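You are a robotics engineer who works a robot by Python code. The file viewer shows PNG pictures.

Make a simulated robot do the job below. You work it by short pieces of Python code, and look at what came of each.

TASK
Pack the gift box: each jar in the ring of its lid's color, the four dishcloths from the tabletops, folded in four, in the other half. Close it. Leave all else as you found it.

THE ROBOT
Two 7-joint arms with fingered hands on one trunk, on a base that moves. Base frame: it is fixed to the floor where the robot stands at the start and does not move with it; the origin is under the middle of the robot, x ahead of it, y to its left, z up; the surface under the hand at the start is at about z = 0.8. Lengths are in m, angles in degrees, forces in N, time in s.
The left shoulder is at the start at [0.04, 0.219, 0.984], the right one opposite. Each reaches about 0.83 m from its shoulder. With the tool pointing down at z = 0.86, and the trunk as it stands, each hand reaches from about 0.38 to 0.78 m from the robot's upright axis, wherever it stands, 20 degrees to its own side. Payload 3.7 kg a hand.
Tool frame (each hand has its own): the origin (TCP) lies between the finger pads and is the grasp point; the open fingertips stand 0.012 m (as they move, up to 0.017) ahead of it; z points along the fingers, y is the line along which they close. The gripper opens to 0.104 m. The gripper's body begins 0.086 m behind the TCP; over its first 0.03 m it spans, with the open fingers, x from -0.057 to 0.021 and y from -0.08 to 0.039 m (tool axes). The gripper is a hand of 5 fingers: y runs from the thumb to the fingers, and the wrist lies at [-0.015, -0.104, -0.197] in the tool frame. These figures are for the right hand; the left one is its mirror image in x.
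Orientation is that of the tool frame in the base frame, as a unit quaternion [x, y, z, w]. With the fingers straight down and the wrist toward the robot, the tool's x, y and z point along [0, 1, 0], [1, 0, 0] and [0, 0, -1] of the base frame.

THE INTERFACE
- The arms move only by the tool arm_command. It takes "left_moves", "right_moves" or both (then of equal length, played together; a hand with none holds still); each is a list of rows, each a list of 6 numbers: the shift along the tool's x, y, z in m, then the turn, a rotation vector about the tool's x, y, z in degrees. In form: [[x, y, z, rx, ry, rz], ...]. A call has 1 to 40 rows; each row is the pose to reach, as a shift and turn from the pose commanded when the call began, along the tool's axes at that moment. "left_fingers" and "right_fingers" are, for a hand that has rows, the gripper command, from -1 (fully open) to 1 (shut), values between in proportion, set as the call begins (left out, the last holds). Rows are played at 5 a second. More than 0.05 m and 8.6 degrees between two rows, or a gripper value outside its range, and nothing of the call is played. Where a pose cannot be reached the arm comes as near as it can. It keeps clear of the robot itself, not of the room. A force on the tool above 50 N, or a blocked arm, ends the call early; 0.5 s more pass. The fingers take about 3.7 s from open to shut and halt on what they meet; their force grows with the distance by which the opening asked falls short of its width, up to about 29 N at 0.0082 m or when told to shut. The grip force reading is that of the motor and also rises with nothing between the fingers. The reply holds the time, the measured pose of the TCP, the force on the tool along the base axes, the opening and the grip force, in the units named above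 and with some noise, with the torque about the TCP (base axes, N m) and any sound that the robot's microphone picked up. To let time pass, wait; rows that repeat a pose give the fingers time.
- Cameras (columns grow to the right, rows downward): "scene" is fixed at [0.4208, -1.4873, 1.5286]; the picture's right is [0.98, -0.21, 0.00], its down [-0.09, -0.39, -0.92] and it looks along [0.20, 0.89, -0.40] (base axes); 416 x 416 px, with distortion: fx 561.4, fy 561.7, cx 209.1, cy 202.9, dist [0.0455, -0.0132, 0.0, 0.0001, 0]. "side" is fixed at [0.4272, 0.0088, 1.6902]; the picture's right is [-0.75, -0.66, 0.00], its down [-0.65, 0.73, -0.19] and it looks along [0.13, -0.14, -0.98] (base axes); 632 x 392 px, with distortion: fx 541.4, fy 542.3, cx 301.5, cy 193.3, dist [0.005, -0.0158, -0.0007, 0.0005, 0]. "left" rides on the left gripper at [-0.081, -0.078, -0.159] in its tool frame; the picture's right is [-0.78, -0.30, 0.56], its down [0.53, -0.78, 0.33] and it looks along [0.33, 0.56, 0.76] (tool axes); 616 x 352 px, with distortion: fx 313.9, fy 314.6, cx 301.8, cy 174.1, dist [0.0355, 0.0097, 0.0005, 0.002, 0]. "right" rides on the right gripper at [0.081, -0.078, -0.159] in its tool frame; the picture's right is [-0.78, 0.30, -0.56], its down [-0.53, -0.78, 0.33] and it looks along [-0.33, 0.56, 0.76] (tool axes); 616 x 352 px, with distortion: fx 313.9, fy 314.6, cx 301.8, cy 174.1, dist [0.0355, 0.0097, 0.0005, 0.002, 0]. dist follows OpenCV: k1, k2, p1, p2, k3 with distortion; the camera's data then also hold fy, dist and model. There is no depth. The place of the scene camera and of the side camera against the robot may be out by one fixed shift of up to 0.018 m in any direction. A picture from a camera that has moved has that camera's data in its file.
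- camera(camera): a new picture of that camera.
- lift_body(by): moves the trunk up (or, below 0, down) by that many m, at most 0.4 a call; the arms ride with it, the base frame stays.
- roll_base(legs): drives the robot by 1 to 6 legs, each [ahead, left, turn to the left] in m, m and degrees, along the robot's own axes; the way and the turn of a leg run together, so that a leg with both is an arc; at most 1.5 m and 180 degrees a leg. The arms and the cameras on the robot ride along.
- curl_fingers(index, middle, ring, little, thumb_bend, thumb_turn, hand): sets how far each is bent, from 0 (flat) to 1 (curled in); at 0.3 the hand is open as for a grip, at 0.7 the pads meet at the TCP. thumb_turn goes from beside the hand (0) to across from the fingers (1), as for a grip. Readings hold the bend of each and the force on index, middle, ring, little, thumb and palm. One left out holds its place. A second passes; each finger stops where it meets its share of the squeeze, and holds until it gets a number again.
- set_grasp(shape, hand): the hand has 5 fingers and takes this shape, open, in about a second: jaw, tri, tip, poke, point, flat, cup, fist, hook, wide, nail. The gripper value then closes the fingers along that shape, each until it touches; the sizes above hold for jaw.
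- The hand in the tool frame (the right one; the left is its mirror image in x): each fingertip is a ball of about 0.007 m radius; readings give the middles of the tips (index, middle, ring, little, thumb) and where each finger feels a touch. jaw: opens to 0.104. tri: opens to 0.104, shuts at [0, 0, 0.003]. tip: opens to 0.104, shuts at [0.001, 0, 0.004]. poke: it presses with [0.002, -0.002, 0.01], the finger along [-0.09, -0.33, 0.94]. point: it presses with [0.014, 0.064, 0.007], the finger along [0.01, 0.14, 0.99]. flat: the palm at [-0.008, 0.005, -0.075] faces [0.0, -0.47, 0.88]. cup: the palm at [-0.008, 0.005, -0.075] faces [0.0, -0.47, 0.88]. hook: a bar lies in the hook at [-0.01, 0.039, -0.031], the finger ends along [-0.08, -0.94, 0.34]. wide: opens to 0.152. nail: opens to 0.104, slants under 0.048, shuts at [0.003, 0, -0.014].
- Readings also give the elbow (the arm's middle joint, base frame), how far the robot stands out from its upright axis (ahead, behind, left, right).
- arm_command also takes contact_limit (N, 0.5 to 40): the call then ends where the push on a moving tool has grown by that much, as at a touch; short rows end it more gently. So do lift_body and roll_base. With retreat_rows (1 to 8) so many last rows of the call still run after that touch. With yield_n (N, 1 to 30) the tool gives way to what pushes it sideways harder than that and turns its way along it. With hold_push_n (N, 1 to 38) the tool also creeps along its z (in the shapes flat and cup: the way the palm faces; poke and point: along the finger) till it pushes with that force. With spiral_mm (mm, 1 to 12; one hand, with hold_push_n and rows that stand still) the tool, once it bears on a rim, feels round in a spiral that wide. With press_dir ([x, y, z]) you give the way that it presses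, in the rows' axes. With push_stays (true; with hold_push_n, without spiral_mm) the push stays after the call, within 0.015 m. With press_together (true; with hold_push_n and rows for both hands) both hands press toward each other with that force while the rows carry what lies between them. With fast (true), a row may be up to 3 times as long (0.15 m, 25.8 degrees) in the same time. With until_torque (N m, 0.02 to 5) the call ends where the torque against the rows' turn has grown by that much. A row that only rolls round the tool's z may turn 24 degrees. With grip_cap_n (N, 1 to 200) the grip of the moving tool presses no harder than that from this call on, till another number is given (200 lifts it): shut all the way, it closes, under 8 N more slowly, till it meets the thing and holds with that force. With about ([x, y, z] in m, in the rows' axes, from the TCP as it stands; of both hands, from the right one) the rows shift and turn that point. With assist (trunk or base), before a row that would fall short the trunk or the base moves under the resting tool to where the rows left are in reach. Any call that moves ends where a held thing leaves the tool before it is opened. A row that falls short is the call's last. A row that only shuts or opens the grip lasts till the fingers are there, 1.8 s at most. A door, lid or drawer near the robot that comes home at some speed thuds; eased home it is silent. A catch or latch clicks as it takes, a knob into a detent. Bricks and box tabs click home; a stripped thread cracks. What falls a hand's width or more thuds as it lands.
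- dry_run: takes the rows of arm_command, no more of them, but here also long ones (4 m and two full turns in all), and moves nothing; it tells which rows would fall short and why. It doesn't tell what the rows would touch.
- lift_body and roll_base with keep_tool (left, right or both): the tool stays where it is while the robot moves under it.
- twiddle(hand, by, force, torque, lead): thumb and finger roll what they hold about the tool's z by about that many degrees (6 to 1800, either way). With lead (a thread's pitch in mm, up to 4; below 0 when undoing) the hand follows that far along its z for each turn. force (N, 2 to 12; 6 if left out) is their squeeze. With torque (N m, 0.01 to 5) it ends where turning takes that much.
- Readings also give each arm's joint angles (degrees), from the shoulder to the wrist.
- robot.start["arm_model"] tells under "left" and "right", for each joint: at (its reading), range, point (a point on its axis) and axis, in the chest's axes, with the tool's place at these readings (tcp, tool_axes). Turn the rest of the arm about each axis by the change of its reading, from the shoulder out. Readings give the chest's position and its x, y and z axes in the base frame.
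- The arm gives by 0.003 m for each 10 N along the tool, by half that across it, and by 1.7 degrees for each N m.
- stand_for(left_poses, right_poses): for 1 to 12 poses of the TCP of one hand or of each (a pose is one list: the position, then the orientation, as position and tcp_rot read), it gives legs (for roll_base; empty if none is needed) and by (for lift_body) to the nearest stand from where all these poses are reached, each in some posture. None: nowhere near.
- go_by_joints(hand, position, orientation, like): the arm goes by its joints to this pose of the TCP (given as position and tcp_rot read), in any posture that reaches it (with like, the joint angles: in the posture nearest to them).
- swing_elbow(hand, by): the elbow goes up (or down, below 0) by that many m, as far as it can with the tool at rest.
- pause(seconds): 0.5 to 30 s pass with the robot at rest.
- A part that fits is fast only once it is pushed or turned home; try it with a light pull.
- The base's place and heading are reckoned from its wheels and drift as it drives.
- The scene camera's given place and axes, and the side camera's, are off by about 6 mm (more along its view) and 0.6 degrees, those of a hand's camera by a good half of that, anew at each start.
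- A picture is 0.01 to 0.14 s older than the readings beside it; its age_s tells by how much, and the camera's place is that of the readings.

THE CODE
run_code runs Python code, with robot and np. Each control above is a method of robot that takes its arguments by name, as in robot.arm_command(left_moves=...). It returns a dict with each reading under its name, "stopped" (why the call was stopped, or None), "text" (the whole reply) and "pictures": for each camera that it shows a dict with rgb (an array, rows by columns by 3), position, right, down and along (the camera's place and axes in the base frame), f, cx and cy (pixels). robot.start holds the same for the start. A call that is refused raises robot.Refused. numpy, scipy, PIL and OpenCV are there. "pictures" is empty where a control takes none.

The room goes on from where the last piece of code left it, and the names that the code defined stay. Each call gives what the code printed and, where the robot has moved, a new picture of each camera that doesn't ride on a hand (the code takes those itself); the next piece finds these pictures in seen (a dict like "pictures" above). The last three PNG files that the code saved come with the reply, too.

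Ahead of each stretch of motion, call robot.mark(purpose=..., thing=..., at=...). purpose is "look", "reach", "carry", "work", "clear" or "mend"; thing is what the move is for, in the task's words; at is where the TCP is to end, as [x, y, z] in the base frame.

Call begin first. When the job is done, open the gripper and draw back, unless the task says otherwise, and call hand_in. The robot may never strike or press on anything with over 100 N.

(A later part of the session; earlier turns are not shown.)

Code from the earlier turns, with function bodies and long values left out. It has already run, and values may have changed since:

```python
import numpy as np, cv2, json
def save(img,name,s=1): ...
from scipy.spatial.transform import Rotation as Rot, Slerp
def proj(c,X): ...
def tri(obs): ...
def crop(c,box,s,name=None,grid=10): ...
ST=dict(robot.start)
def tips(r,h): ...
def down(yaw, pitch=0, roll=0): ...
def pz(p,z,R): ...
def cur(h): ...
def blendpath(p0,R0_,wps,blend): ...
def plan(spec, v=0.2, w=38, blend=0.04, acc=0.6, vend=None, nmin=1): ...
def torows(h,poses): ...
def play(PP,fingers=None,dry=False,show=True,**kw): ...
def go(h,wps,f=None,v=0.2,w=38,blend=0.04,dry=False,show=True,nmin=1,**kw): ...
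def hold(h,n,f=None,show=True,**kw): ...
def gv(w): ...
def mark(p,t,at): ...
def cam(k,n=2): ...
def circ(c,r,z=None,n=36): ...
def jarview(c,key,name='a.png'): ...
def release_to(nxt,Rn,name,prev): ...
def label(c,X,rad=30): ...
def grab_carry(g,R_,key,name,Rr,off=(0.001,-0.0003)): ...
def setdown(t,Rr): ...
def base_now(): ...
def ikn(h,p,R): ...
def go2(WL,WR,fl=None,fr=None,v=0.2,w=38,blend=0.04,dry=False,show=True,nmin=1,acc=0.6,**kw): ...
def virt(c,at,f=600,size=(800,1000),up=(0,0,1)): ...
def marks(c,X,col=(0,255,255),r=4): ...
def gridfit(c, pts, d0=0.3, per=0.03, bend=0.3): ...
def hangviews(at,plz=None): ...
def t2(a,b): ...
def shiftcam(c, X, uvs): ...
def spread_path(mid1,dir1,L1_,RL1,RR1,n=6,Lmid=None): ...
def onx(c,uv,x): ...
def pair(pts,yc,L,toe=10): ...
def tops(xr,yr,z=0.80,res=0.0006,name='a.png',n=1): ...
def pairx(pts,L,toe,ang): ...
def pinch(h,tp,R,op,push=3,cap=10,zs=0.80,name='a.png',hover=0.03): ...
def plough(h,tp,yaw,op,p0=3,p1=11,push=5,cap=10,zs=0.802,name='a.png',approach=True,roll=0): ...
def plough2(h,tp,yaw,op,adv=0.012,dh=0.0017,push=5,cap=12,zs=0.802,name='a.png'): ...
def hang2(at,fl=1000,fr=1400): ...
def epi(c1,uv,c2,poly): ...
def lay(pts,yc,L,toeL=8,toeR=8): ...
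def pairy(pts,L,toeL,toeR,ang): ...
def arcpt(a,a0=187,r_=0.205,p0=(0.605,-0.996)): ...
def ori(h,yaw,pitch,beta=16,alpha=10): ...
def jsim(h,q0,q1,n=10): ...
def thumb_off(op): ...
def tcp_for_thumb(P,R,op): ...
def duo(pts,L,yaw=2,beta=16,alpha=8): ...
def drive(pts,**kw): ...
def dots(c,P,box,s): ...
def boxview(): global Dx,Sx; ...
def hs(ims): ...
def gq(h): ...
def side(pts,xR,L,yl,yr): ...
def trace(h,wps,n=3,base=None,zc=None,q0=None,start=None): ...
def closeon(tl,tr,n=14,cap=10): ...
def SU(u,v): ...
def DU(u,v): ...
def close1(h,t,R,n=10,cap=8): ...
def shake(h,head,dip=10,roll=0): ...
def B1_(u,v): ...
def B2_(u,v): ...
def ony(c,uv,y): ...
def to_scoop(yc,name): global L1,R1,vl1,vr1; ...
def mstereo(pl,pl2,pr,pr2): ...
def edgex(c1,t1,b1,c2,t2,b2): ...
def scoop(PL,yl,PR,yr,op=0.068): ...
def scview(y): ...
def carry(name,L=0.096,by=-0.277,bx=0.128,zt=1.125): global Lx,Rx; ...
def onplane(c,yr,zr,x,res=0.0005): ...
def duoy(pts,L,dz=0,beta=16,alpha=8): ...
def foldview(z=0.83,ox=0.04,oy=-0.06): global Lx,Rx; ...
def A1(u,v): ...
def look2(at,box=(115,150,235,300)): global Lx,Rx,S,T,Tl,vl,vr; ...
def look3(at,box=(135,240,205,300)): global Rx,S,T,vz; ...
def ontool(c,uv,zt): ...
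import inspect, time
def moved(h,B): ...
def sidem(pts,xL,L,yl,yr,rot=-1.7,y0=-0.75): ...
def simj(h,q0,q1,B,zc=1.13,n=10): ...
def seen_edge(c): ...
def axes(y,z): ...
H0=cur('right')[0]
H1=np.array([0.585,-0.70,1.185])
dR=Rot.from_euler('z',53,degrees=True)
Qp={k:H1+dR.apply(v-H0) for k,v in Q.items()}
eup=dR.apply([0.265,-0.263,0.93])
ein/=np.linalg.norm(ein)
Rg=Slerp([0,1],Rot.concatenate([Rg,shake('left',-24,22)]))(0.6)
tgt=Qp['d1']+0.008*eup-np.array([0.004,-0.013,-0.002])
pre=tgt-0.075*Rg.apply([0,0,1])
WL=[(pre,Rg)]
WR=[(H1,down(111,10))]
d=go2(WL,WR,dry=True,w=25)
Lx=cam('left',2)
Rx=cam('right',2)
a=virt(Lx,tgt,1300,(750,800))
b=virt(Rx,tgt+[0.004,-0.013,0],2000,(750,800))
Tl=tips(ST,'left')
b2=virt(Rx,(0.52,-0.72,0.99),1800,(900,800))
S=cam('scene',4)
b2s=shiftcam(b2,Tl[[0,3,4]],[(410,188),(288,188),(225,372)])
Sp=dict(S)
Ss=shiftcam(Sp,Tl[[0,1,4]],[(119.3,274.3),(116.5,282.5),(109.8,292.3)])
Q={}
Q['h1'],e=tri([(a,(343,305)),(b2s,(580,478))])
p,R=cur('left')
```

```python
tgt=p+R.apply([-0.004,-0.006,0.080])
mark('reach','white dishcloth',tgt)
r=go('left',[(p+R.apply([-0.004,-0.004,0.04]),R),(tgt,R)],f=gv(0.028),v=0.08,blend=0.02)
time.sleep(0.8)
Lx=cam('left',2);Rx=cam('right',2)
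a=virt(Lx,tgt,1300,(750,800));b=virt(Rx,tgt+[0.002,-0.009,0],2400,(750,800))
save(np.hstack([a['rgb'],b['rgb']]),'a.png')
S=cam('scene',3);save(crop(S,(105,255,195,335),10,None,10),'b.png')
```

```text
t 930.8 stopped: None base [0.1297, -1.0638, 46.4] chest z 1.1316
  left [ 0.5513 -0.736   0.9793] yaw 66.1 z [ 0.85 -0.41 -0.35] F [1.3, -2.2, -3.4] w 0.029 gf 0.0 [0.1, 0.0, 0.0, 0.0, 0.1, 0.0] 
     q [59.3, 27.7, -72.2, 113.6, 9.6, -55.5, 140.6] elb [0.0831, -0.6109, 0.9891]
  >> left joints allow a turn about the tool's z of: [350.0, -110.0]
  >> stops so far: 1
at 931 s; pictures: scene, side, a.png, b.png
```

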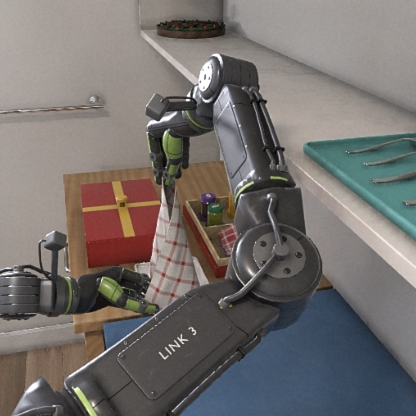

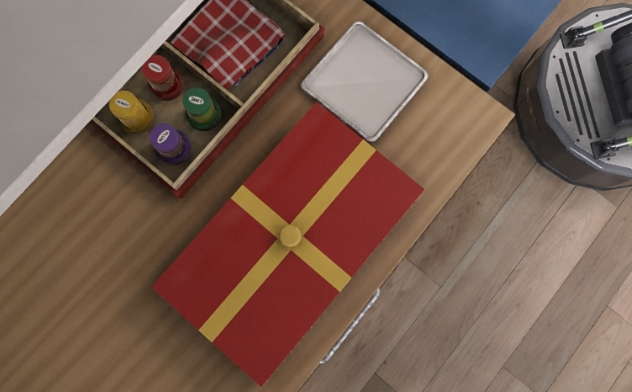

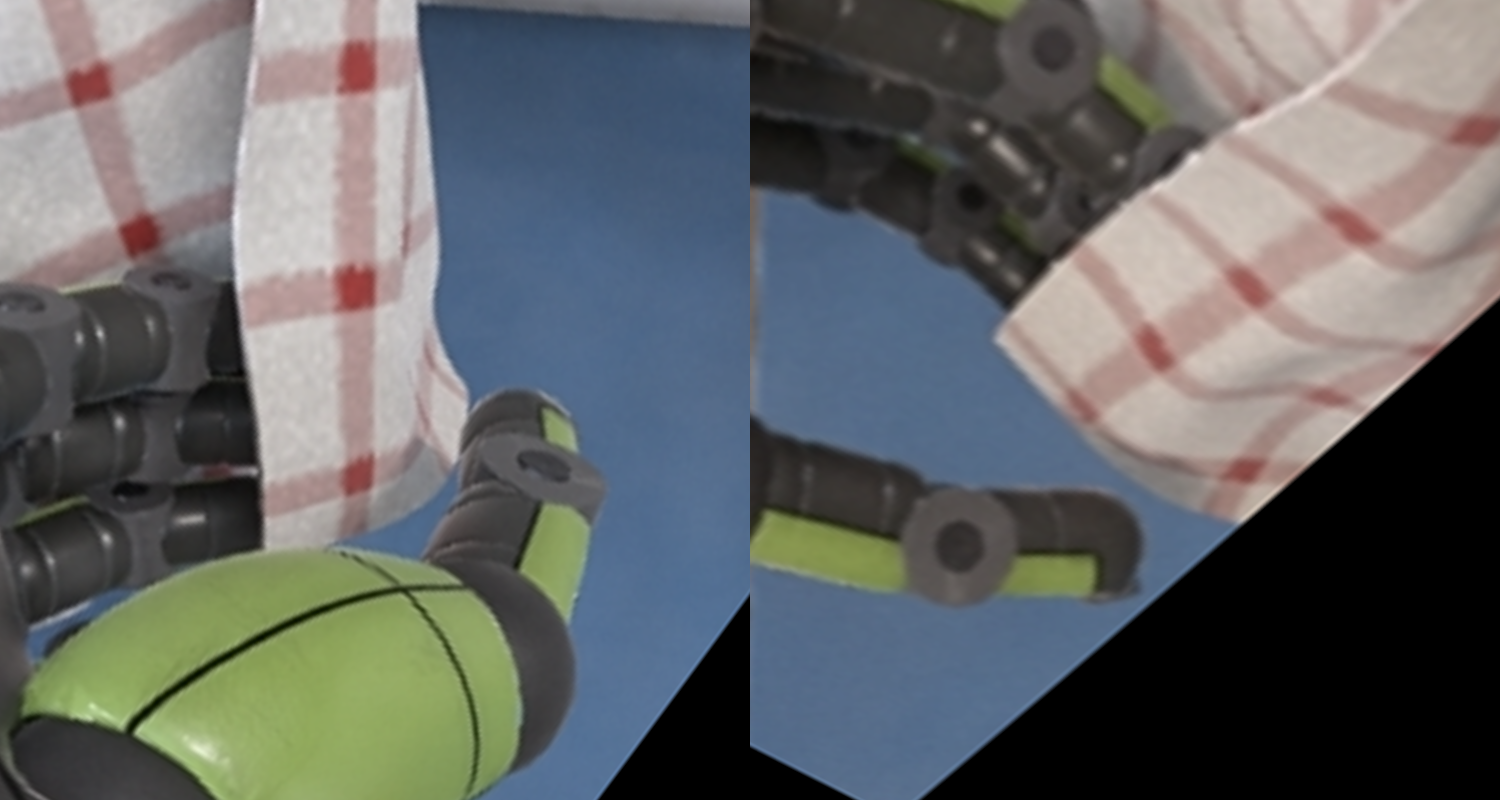

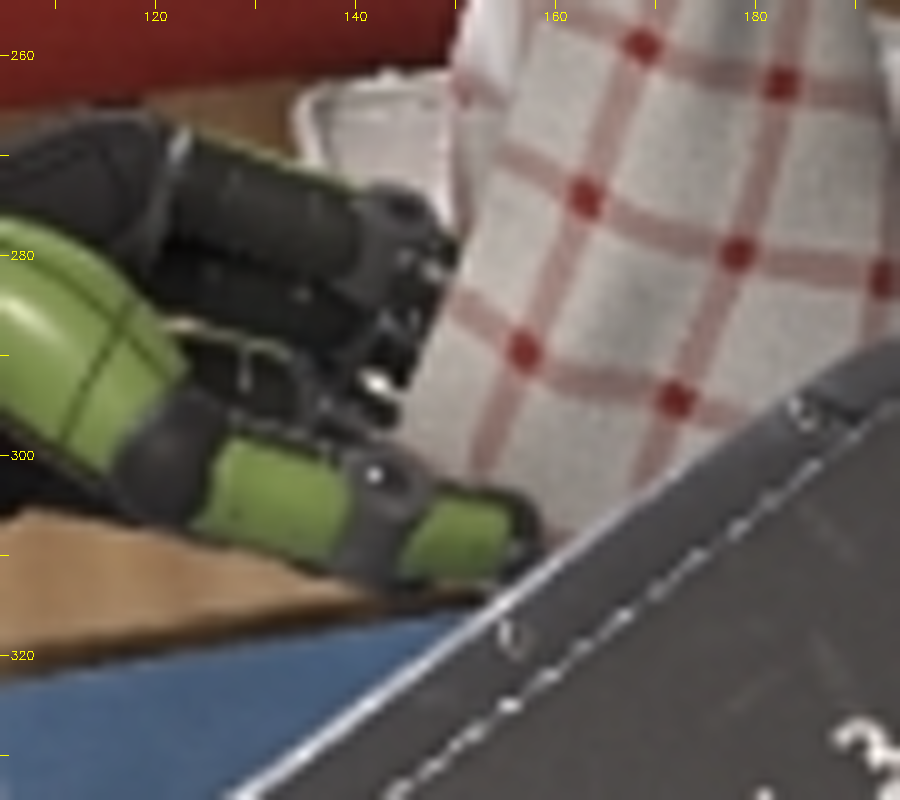

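```python
r=hold('left',7,f=1,grip_cap_n=8)
print(gq('left'),gq('right'))
Lx=cam('left',2);Rx=cam('right',2)
a=virt(Lx,tgt,1300,(750,800));b=virt(Rx,tgt+[0.002,-0.009,0],2400,(750,800))
save(np.hstack([a['rgb'],b['rgb']]),'a.png')
save(crop(Rx,(170,120,400,330),4.5,None,20),'b.png')
```

```text
t 934.3 stopped: None base [0.1297, -1.0638, 46.4] chest z 1.1315
  left [ 0.5513 -0.736   0.9797] yaw 66.1 z [ 0.85 -0.41 -0.35] F [1.4, -2.5, -3.4] w 0.0 gf 7.8 [0.1, 0.0, 0.1, 0.1, 0.0, 0.1] 
     q [59.3, 27.8, -72.2, 113.6, 9.6, -55.5, 140.6] elb [0.0831, -0.6112, 0.9899]
  >> left joints allow a turn about the tool's z of: [350.0, -110.0]
  >> stops so far: 1
{'dy': 0.012, 'splay': 0.0195, 'di': 0.0148, 'dm': 0.0161, 'gf': 7.8} {'dy': 0.0116, 'splay': 0.0182, 'di': 0.0143, 'dm': 0.0153, 'gf': 8.2}
at 935 s; pictures: scene, side, a.png, b.png
```

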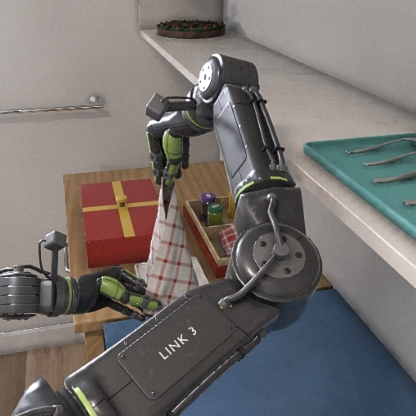

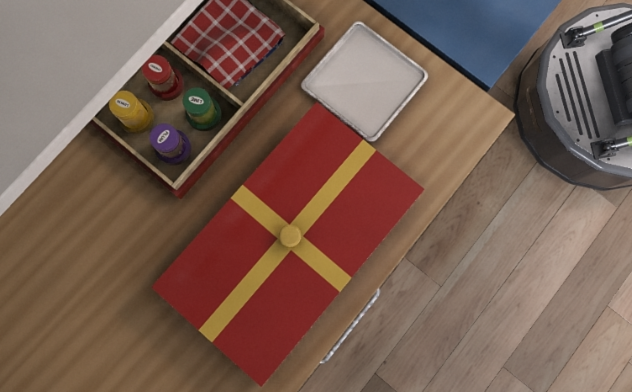

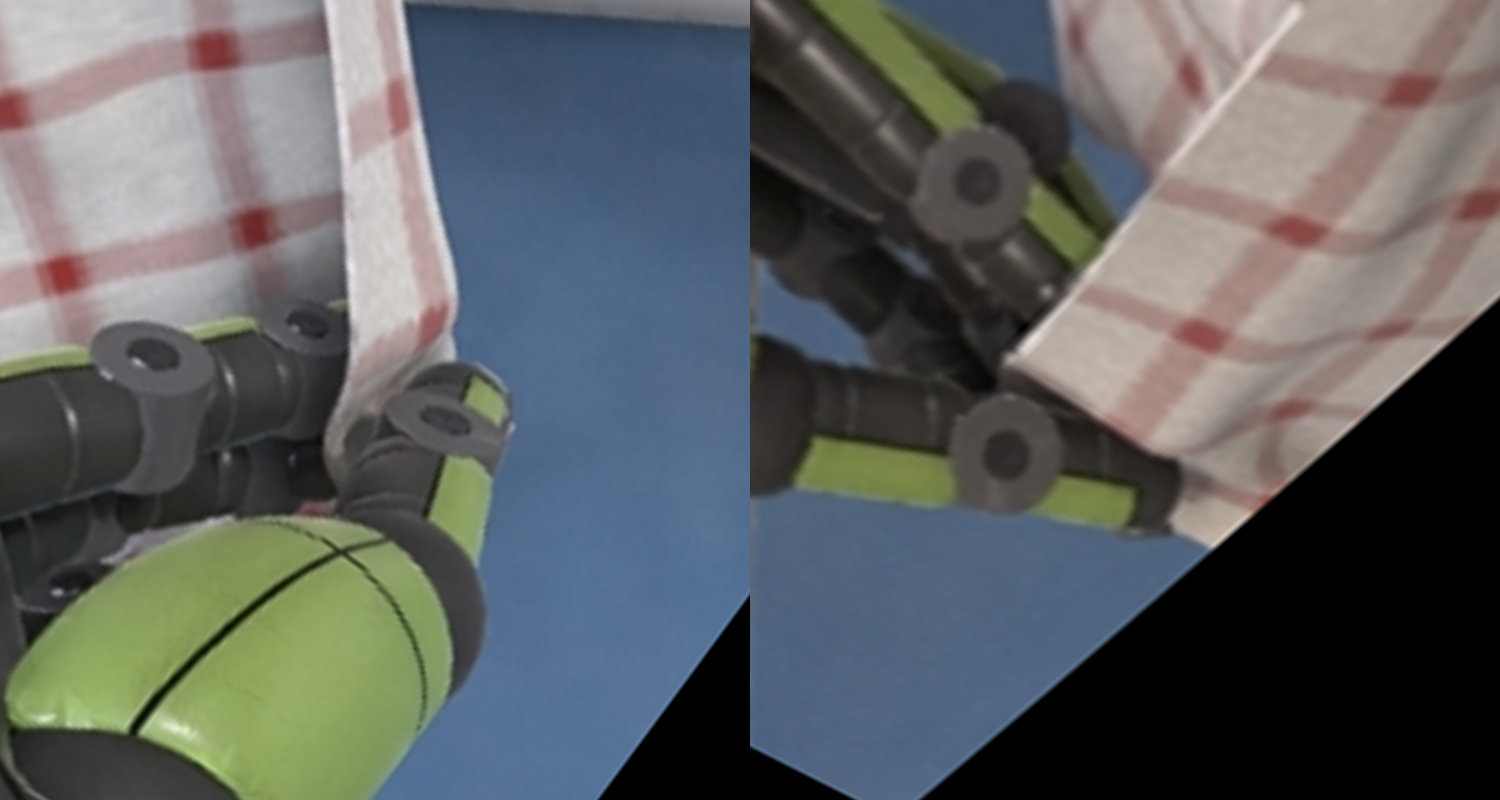

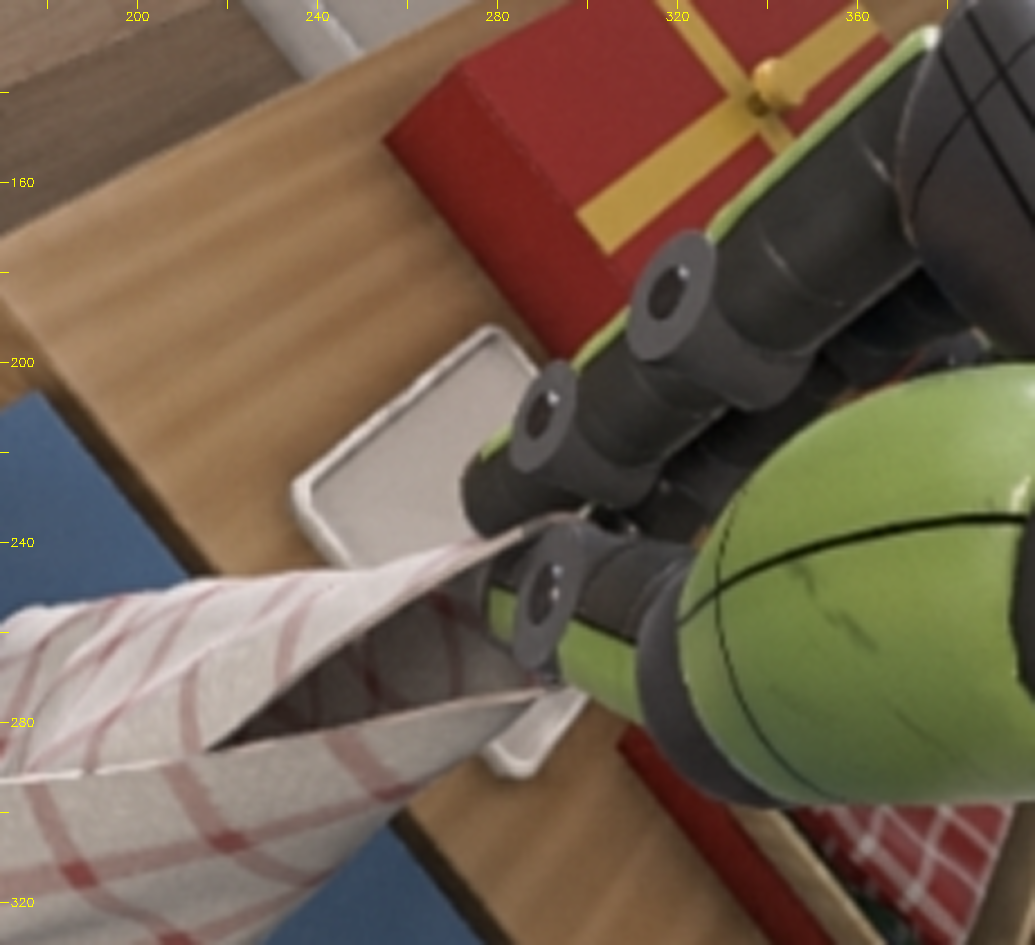

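```python
pl,Rl=cur('left');pr,Rr=cur('right')
def mid(Ra,Rb,t=0.5): return Slerp([0,1],Rot.concatenate([Ra,Rb]))(t)
Rs=shake('right',88,30)
WL=[((0.525,-0.70,1.03),mid(Rl,down(35,25))),((0.53,-0.672,1.11),down(32,25)),((0.565,-0.665,1.175),down(18,23)),((0.585,-0.66,1.19),down(5,22))]
WR=[((0.61,-0.76,1.19),down(80,12)),((0.625,-0.835,1.12),down(45,20)),((0.612,-0.81,1.045),mid(down(45,20),Rs)),((0.595,-0.745,1.005),Rs)]
print([round(float(np.linalg.norm(np.array(a_[0])-b_[0])),3) for a_,b_ in zip(WL,WR)])
trace('left',WL,8);trace('right',WR+[((0.595,-0.80,1.01),Rs),((0.595,-0.72,0.96),Rs)],8)
d=go2(WL,WR,dry=True,v=0.12,w=30)
```

```text
[0.191, 0.189, 0.2, 0.204]
left [ 0.525 -0.7    1.03 ] [ 83.  30. -80. 115.  32. -68. 109.] 0 [ 0.1  -0.58  1.1 ]
left [ 0.53  -0.672  1.11 ] [104.  24. -85. 105.  47. -74.  73.] 0 [ 0.13 -0.6   1.2 ]
left [ 0.565 -0.665  1.175] [107.  21. -79.  88.  65. -62.  47.] 0 [ 0.13 -0.61  1.23]
left [ 0.585 -0.66   1.19 ] [105.  19. -75.  75.  80. -57.  21.] 0 [ 0.15 -0.61  1.22]
right [ 0.61 -0.76  1.19] [112.  43. -78.  90.  92. -70.  18.] 0 [ 0.62 -1.16  1.23]
right [ 0.625 -0.835  1.12 ] [111.  56. -85. 123.  59. -81.  70.] 0 [ 0.63 -1.23  1.2 ]
right [ 0.612 -0.81   1.045] [ 93.  59. -86. 131.  37. -75. 113.] 0 [ 0.63 -1.23  1.15]
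right [ 0.595 -0.745  1.005] [ 77.  47. -84. 126.  15. -80. 154.] 0 [ 0.63 -1.17  1.08]
right [ 0.595 -0.8    1.01 ] [ 77.  57. -84. 135.  16. -79. 154.] 0 [ 0.63 -1.23  1.09]
right [ 0.595 -0.72   0.96 ] [ 73.  42. -87. 119.   8. -77. 157.] 0 [ 0.63 -1.15  1.06]
26 every row is in reach
left fingertips at the last pose, as now bent (base frame): [[0.589, -0.667, 1.187], [0.586, -0.648, 1.187], [0.583, -0.632, 1.189], [0.578, -0.617, 1.203], [0.576, -0.66, 1.182]]
right fingertips at the last pose, as now bent (base frame): [[0.597, -0.738, 1.009], [0.597, -0.747, 0.993], [0.595, -0.759, 0.981], [0.596, -0.776, 0.975], [0.587, -0.742, 1.002]]
at 935 s; pictures: scene, side
```

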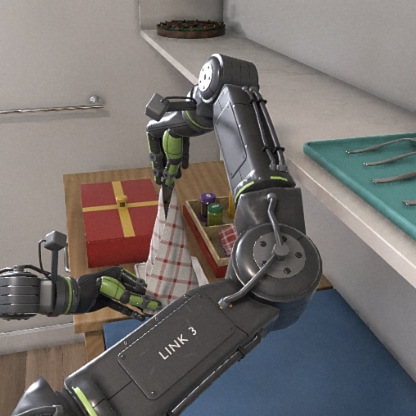

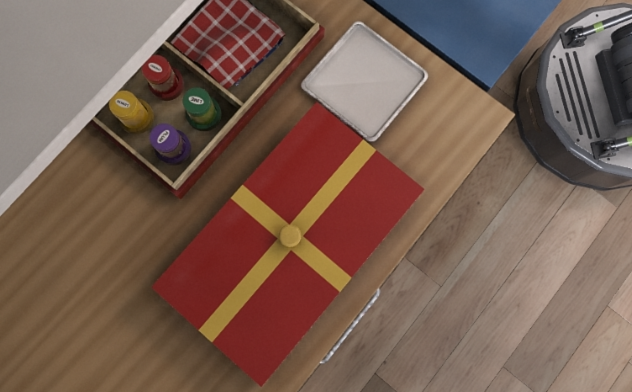

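```python
assert 'every row' in d['text']
mark('carry','white dishcloth',WL[-1][0])
r=go2(WL,WR,v=0.12,w=30)
print(gq('left'),gq('right'))
time.sleep(2)
Lx=cam('left',2);Rx=cam('right',2);S=cam('scene',3)
a=virt(Lx,(0.595,-0.70,1.0),1000,(750,900));b=virt(Rx,(0.595,-0.70,1.0),700,(750,900))
save(np.hstack([a['rgb'],b['rgb']]),'a.png');save(S['rgb'],'b.png',2.2)
```

```text
t 940.6 stopped: None base [0.1297, -1.0638, 46.4] chest z 1.1315
  left [ 0.5858 -0.6592  1.1885] yaw 4.8 z [ 0.37  0.03 -0.93] F [0.0, -2.5, -4.1] w 0.0 gf 8.0 [0.0, 0.1, 0.0, 0.0, 0.1, 0.0] 
     q [106.4, 19.1, -76.8, 75.5, 81.1, -55.4, 21.6] elb [0.1442, -0.6131, 1.223]
  right [ 0.5967 -0.7456  1.0062] yaw -1.8 z [ 0.03  0.87 -0.5 ] F [1.1, 1.6, 3.6] w 0.0 gf 8.1 [0.1, 0.0, 0.0, 0.0, 0.0, 0.1] 
     q [79.9, 47.0, -86.7, 125.8, 16.0, -78.9, 155.4] elb [0.6341, -1.1739, 1.093]
  >> left joints allow a turn about the tool's z of: [60.0, -110.0]
  >> right joints allow a turn about the tool's z of: [70.0, -90.0]
  >> stops so far: 1
{'dy': 0.012, 'splay': 0.0195, 'di': 0.0148, 'dm': 0.0161, 'gf': 8.0} {'dy': 0.01, 'splay': 0.018, 'di': 0.0133, 'dm': 0.0139, 'gf': 8.1}
at 943 s; pictures: scene, side, a.png, b.png
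```

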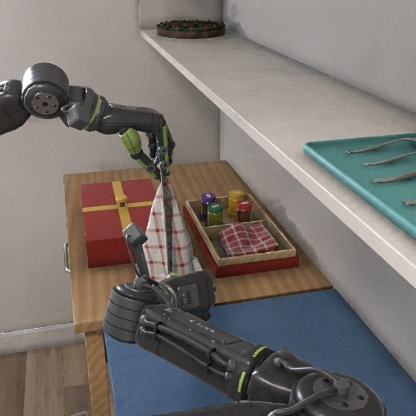

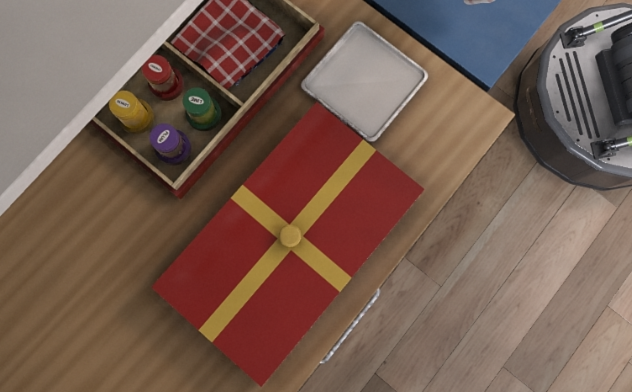

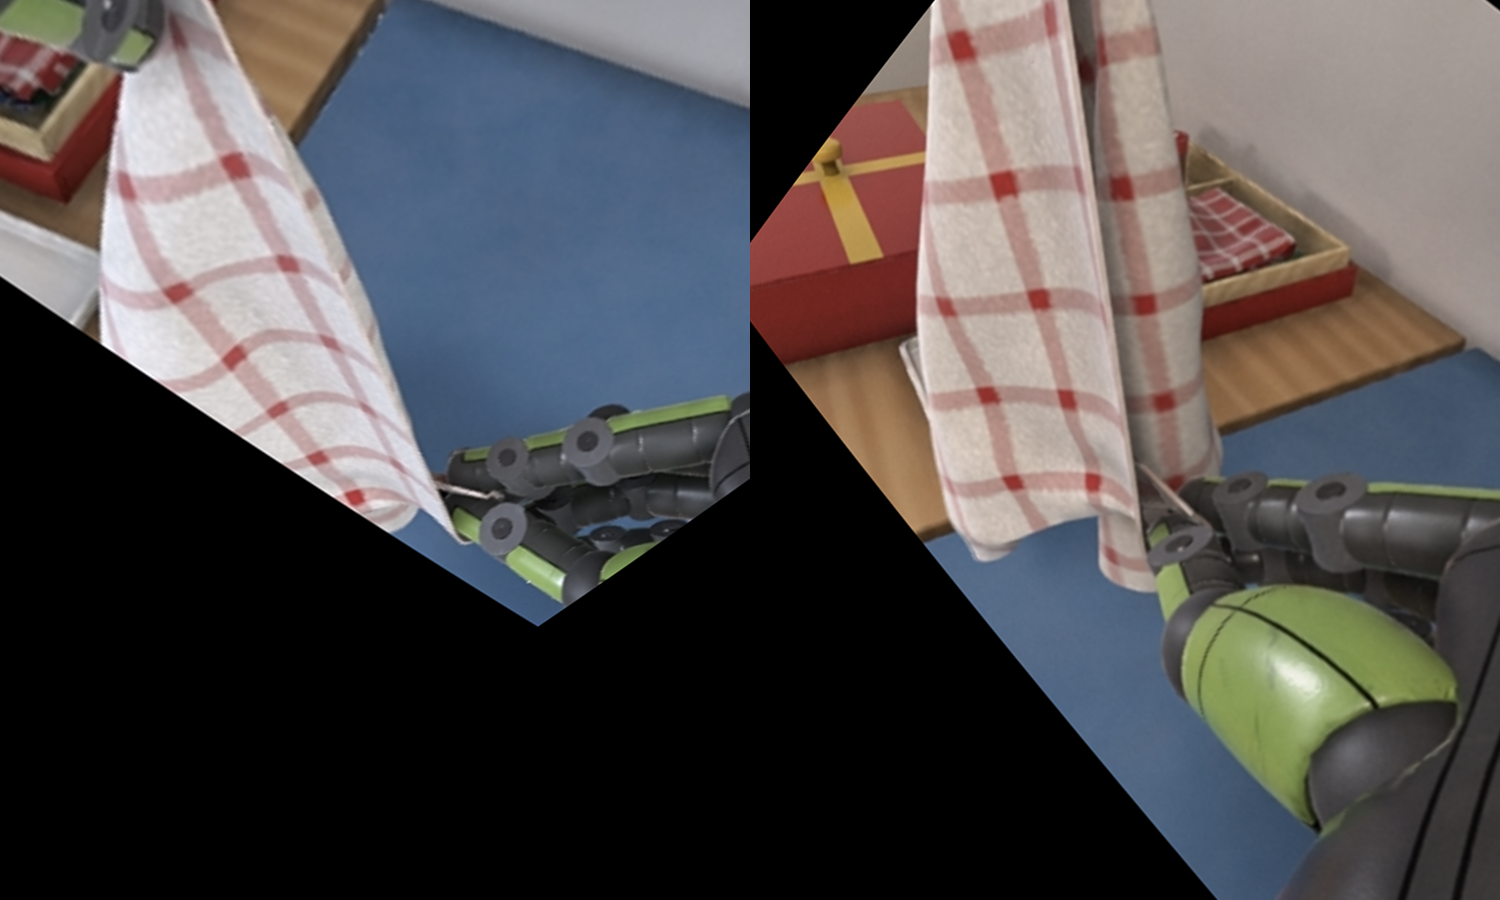

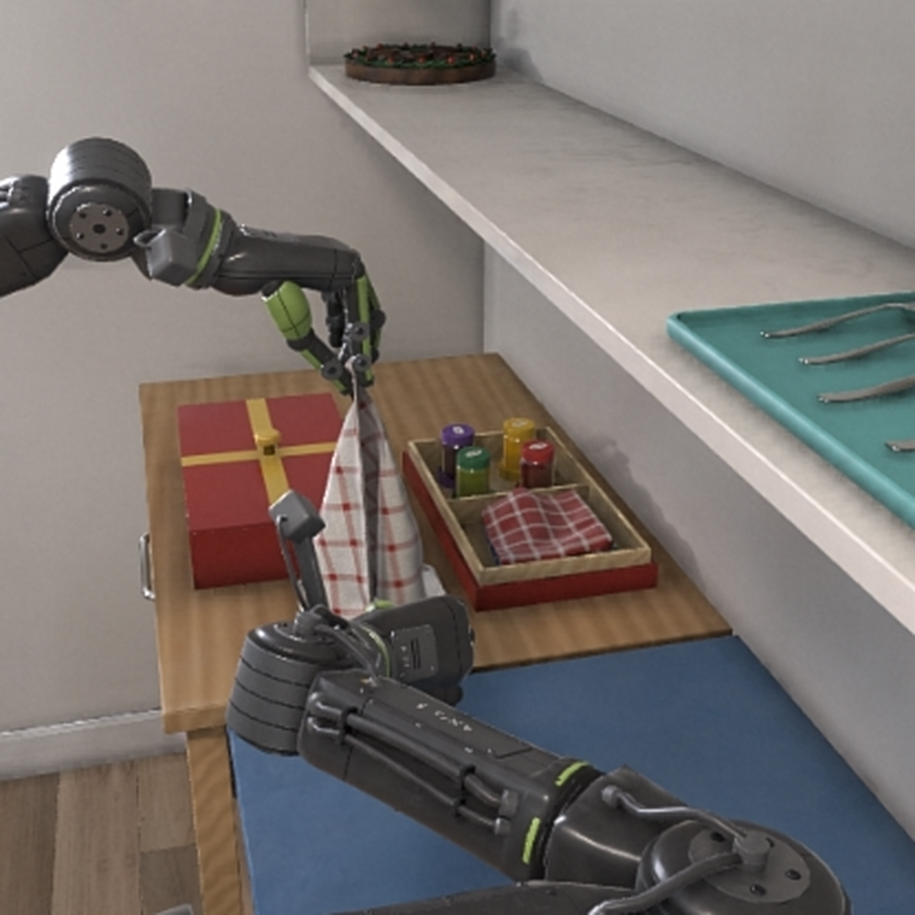

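```python
mark('clear','white dishcloth',[0.597,-0.785,1.0])
r=hold('right',3,f=gv(0.035),show=False)
r=go('right',[((0.60,-0.77,1.008),Rs),((0.598,-0.785,1.0),Rs)],v=0.06,blend=0.01)
time.sleep(3)
Lx=cam('left',2);Rx=cam('right',2);S=cam('scene',3)
a=virt(Lx,(0.595,-0.70,0.98),1600,(750,900));b=virt(Rx,(0.595,-0.70,0.98),900,(750,900))
save(np.hstack([a['rgb'],b['rgb']]),'a.png');print(gq('left'))
```

```text
t 946.5 stopped: None base [0.1297, -1.0638, 46.4] chest z 1.1315
  right [ 0.5981 -0.7853  1.0003] yaw -1.9 z [ 0.03  0.87 -0.5 ] F [1.0, 0.3, -0.1] w 0.035 gf 0.2 [0.0, 0.0, 0.0, 0.1, 0.0, 0.0] 
     q [77.5, 54.3, -86.3, 132.4, 14.3, -78.0, 155.6] elb [0.633, -1.215, 1.0902]
  >> right joints allow a turn about the tool's z of: [70.0, -100.0]
  >> stops so far: 1
{'dy': 0.012, 'splay': 0.0195, 'di': 0.0148, 'dm': 0.0161, 'gf': 8.4}
at 950 s; pictures: scene, side, a.png
```

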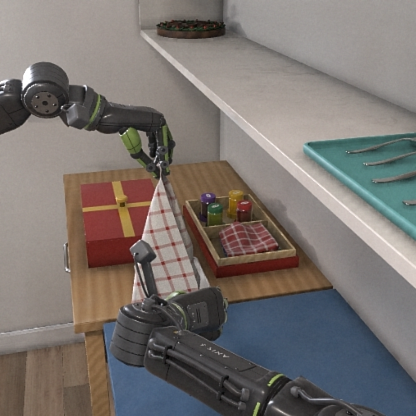

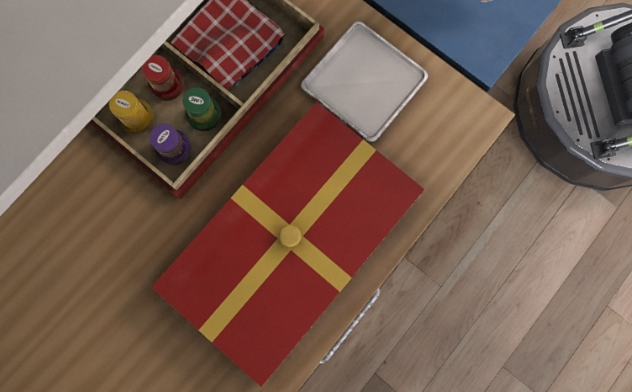

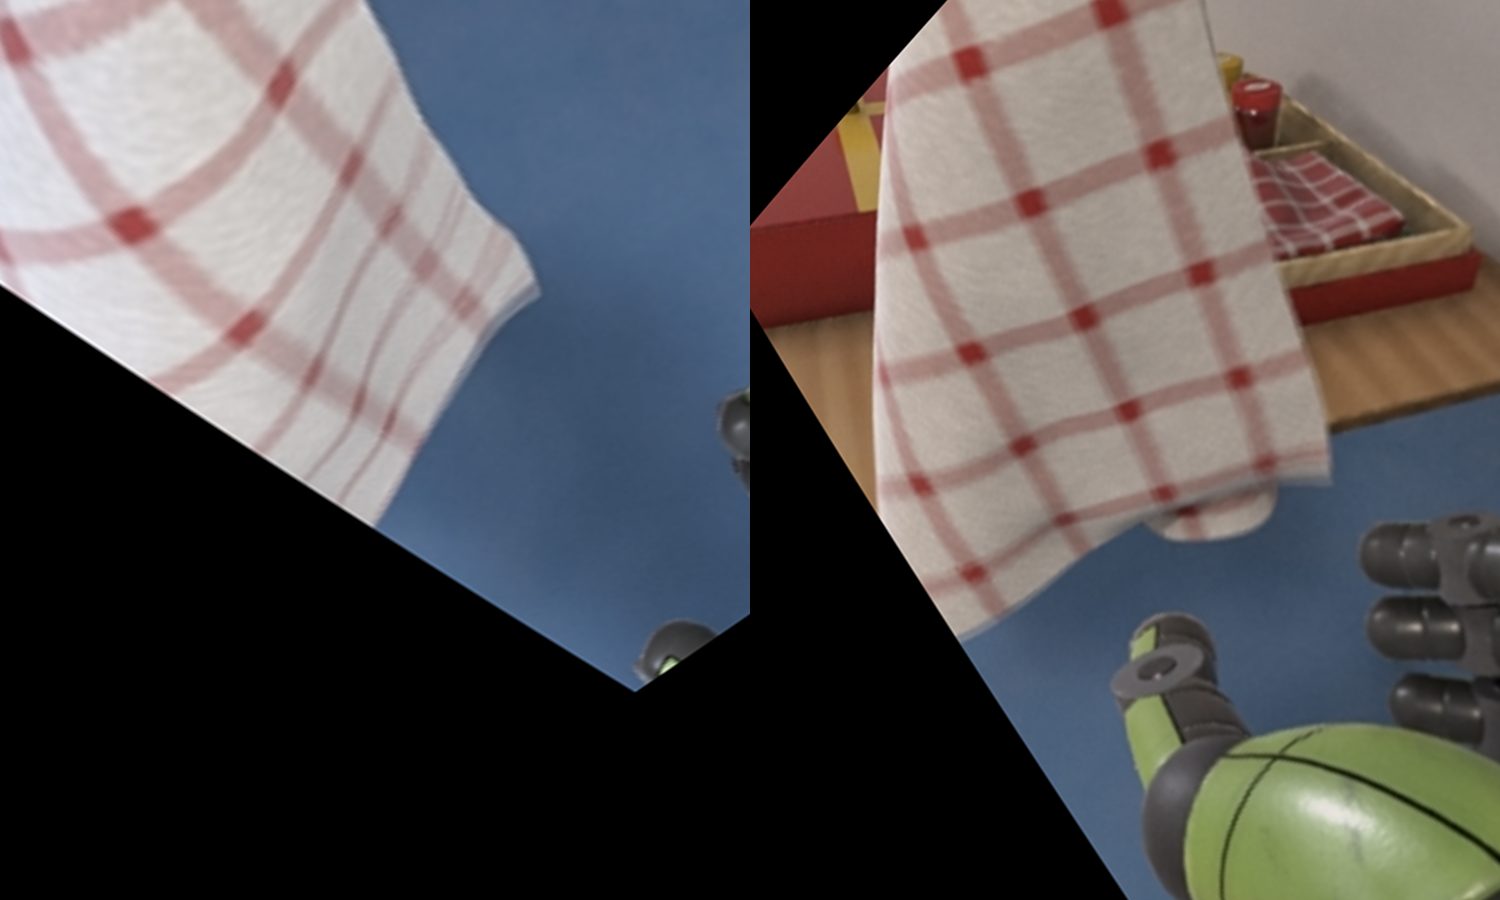

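```python
T=tips(ST,'right');print(T.round(4),proj(a,T[[0,4]]).round(0))
as_=shiftcam(a,T[[0,4]],[(755,425),(682,655)])
Q={}
for k,(u,w) in dict(A=((541,293),(1331,484)),d1=((466,303),(1266,463)),u1=((428,265),(1240,378)),u2=((390,220),(1201,273)),u3=((351,167),(1159,154)),m2=((359,408),(1086,317)),m3=((315,372),(1031,202)),d2=((405,440),(1165,493))).items():
    X,e=tri([(as_,u),(b,(w[0]-750,w[1]))]);Q[k]=X;print(k,X.round(4),e)
print(cur('left')[0])
save(crop(S,(110,160,230,310),7,None,10),'b.png')
```

```text
[[ 0.6235 -0.779   1.0029]
 [ 0.6223 -0.7883  0.9882]
 [ 0.6223 -0.7994  0.9772]
 [ 0.624  -0.8177  0.9685]
 [ 0.5725 -0.7815  0.9994]] [[778. 421.]
 [713. 650.]]
shift [ 0.004  -0.0049 -0.0023]
A [ 0.6533 -0.7242  0.9678] [0.0024, 0.0024]
d1 [ 0.6416 -0.7088  0.9687] [0.004, 0.004]
u1 [ 0.6326 -0.7021  0.9981] [0.0031, 0.0031]
u2 [ 0.6203 -0.6977  1.0323] [0.0032, 0.0032]
u3 [ 0.609  -0.6946  1.0648] [0.0032, 0.0032]
m2 [ 0.5824 -0.7081  1.0331] [0.0009, 0.0009]
m3 [ 0.5725 -0.7042  1.0627] [0.0014, 0.0014]
d2 [ 0.6058 -0.7087  0.9679] [0.0019, 0.0019]
[ 0.585 -0.66   1.19 ]
at 950 s; pictures: b.png
```

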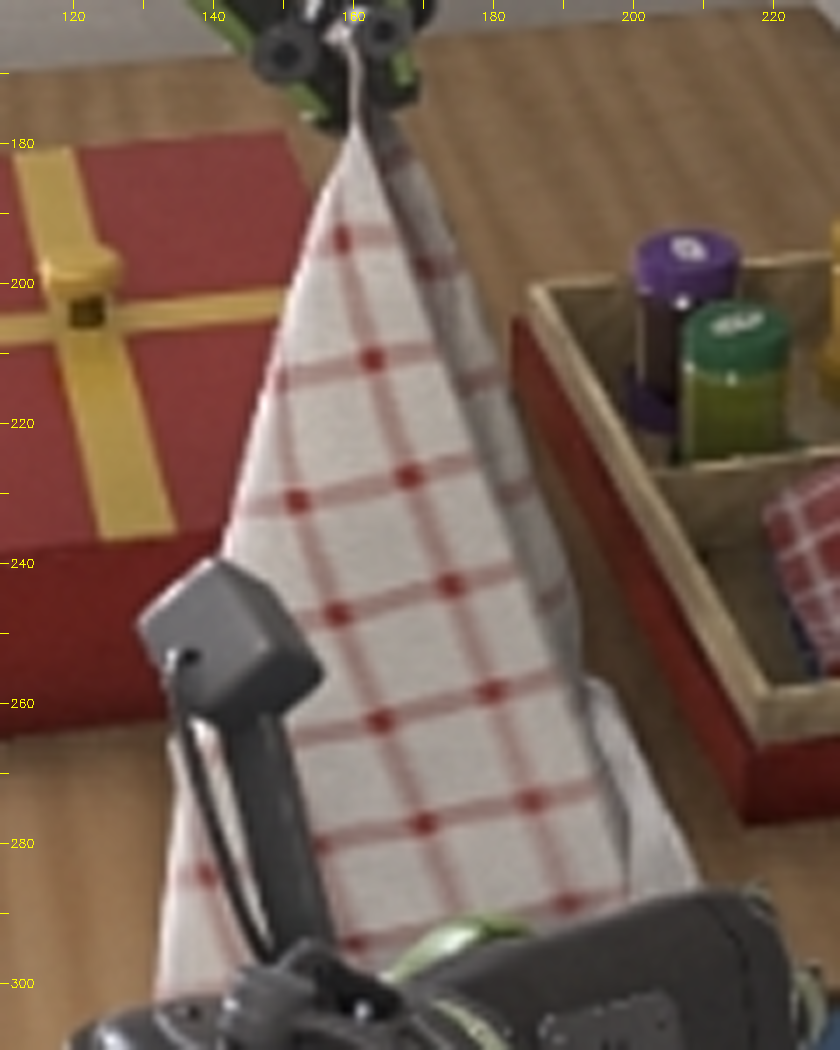

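```python
Q={}
for k,(u,w) in dict(A=((541,293),(1331,484)),d1=((484,327),(1266,463)),u1=((466,303),(1240,378)),u2=((428,265),(1201,273)),u3=((390,220),(1159,154)),u4=((351,167),(1108,12)),m2=((389,422),(1086,317)),m3=((359,408),(1031,202)),m4=((315,372),(971,63)),m1=((405,438),(1130,410)),d2=((415,447),(1165,493))).items():
    X,e=tri([(as_,u),(b,(w[0]-750,w[1]))]);Q[k]=X;print(k,X.round(4),e)
for i,j in (('d1','u1'),('u1','u2'),('u2','u3'),('u3','u4'),('u2','m2'),('u3','m3'),('m2','m3'),('d1','A')): print(i,j,np.linalg.norm(Q[i]-Q[j]).round(4))
for yw in (-30,-50,-70): print(yw,ikn('left',(0.58,-0.66,1.19),down(yw,22)),ikn('left',(0.56,-0.68,1.19),down(yw,10)))
for hd in (100,115,130):
    for dip in (20,35): print(hd,dip,ikn('right',(0.60,-0.73,0.98),shake('right',hd,dip)))
```

```text
A [ 0.6533 -0.7242  0.9678] [0.0024, 0.0024]
d1 [ 0.6352 -0.716   0.9758] [0.0025, 0.0025]
u1 [ 0.6232 -0.7148  1.0084] [0.0016, 0.0016]
u2 [ 0.612  -0.7098  1.0394] [0.0012, 0.0012]
u3 [ 0.6015 -0.7061  1.0692] [0.001, 0.001]
u4 [ 0.5908 -0.7038  1.0988] [0.0011, 0.0011]
m2 [ 0.5799 -0.7151  1.0378] [0.0009, 0.0009]
m3 [ 0.5684 -0.7145  1.0673] [0.0003, 0.0003]
m4 [ 0.5597 -0.7114  1.0947] [0.0002, 0.0002]
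m1 [ 0.5911 -0.7143  1.0067] [0.0008, 0.0008]
d2 [ 0.6039 -0.712   0.9713] [0.0016, 0.0016]
d1 u1 0.0347
u1 u2 0.0334
u2 u3 0.0318
u3 u4 0.0315
u2 m2 0.0326
u3 m3 0.0342
m2 m3 0.0317
d1 A 0.0214
-30 (array([ 98.,   9., -56.,  46., 107., -74., -37.]), 0.0, array([ 0.19, -0.64,  1.19])) (array([104.,   7., -62.,  46., 105., -82., -31.]), 0.0, array([ 0.2 , -0.65,  1.22]))
-50 (array([106.,  -5., -50.,   8., 112., -92., -69.]), 13.7, array([ 0.24, -0.7 ,  1.23])) (array([110.,  -9., -51.,   8., 104., -98., -66.]), 6.1, array([ 0.25, -0.72,  1.25]))
-70 (array([107.,  -5., -73.,   8., 138., -98., -82.]), 49.5, array([ 0.24, -0.7 ,  1.23])) (array([ 110.,   -9.,  -56.,    8.,  111., -104.,  -80.]), 34.7, array([ 0.25, -0.72,  1.25]))
100 20 (array([ 70.,  53., -87., 120.,  -0., -53., 161.]), 0.0, array([ 0.63, -1.21,  1.06]))
100 35 (array([ 80.,  50., -88., 119.,  22., -61., 143.]), 0.0, array([ 0.64, -1.19,  1.09]))
115 20 (array([ 72.,  57., -87., 113.,   7., -27., 152.]), 0.0, array([ 0.63, -1.23,  1.08]))
115 35 (array([ 84.,  55., -93., 114.,  32., -38., 129.]), 0.0, array([ 0.64, -1.21,  1.11]))
130 20 (array([  86.,   57., -103.,  102.,   11.,   -1.,  151.]), 0.0, array([ 0.64, -1.23,  1.11]))
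130 35 (array([ 113.,   48., -131.,  104.,   23.,   -6.,  147.]), 0.0, array([ 0.63, -1.19,  1.21]))
at 950 s; pictures: none, as the robot has not moved
```

```python
H0=cur('left')[0];H1=np.array([0.548,-0.69,1.19]);dR=Rot.from_euler('z',-43,degrees=True)
Qp={k:H1+dR.apply(v-H0) for k,v in Q.items()};print(Qp['A'],Qp['d1'],Qp['d2'])
Rs=shake('right',113,26)
tgt=Qp['d1']+[0,0,0.006];pre=tgt-0.07*Rs.apply([0,0,1])
WL=[((H0+H1)/2,down(-12,19)),(H1,down(-38,16))];WR=[((0.59,-0.83,1.01),mid(cur('right')[1],Rs)),(pre,Rs)]
trace('left',WL,6);trace('right',WR+[(tgt,Rs)],6)
d=go2(WL,WR,dry=True,w=25);assert 'every row' in d['text']
mark('reach','white dishcloth',pre)
r=go2(WL,WR,v=0.1,w=25)
time.sleep(3)
Lx=cam('left',2);Rx=cam('right',2);S=cam('scene',3)
a=virt(Lx,tgt,1800,(750,800));b=virt(Rx,tgt,1300,(750,800))
save(np.hstack([a['rgb'],b['rgb']]),'a.png');print(gq('left'))
T=tips(ST,'right');print(T.round(4),proj(a,T[[0,4]]).round(0))
```

```text
[ 0.5541 -0.7835  0.9678] [ 0.5465 -0.7652  0.9758] [ 0.5264 -0.7409  0.9713]
left [ 0.566 -0.675  1.19 ] [103.  19. -70.  69.  98. -61.  -4.] 0 [ 0.15 -0.61  1.21]
left [ 0.548 -0.69   1.19 ] [102.  11. -62.  50. 114. -80. -38.] 0 [ 0.19 -0.63  1.21]
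right [ 0.59 -0.83  1.01] [ 77.  71. -86. 137.  17. -54. 149.] 0 [ 0.61 -1.3   1.11]
right [ 0.571 -0.823  1.012] [ 77.  74. -87. 134.  21. -36. 141.] 0 [ 0.61 -1.32  1.11]
right [ 0.547 -0.765  0.982] [ 73.  60. -87. 128.  11. -44. 147.] 0 [ 0.63 -1.25  1.08]
11 every row is in reach
left fingertips at the last pose, as now bent (base frame): [[0.545, -0.697, 1.187], [0.556, -0.682, 1.186], [0.565, -0.668, 1.189], [0.573, -0.654, 1.203], [0.541, -0.683, 1.183]]
right fingertips at the last pose, as now bent (base frame): [[0.592, -0.807, 1.016], [0.595, -0.814, 1.001], [0.599, -0.824, 0.988], [0.608, -0.84, 0.979], [0.546, -0.831, 1.011]]
t 956.5 stopped: None base [0.1297, -1.0638, 46.4] chest z 1.1315
  left [ 0.5485 -0.6891  1.1901] yaw -37.9 z [ 0.22 -0.17 -0.96] F [-1.2, -0.9, 0.4] w 0.0 gf 8.2 [0.1, 0.0, 0.0, 0.1, 0.0, 0.0] 
     q [101.3, 10.9, -60.2, 50.7, 112.5, -80.3, -37.6] elb [0.1849, -0.6331, 1.2031]
  right [ 0.5718 -0.8231  1.0121] yaw 23.0 z [-0.35  0.83 -0.44] F [1.3, 0.3, -0.5] w 0.0353 gf 0.1 [0.0, 0.1, 0.0, 0.0, 0.0, 0.0] 
     q [76.6, 74.1, -85.8, 134.0, 21.4, -36.4, 140.6] elb [0.6071, -1.3199, 1.109]
  >> left joints allow a turn about the tool's z of: [20.0, -150.0]
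  >> right joints allow a turn about the tool's z of: [150.0, -30.0]
  >> stops so far: 1
{'dy': 0.012, 'splay': 0.0195, 'di': 0.0148, 'dm': 0.0161, 'gf': 8.2}
[[ 0.5923 -0.8069  1.0153]
 [ 0.5947 -0.8149  1.    ]
 [ 0.5993 -0.8243  0.9883]
 [ 0.6083 -0.8396  0.9784]
 [ 0.547  -0.8304  1.0113]] [[439.  65.]
 [654. 189.]]
at 960 s; pictures: scene, side, a.png
```

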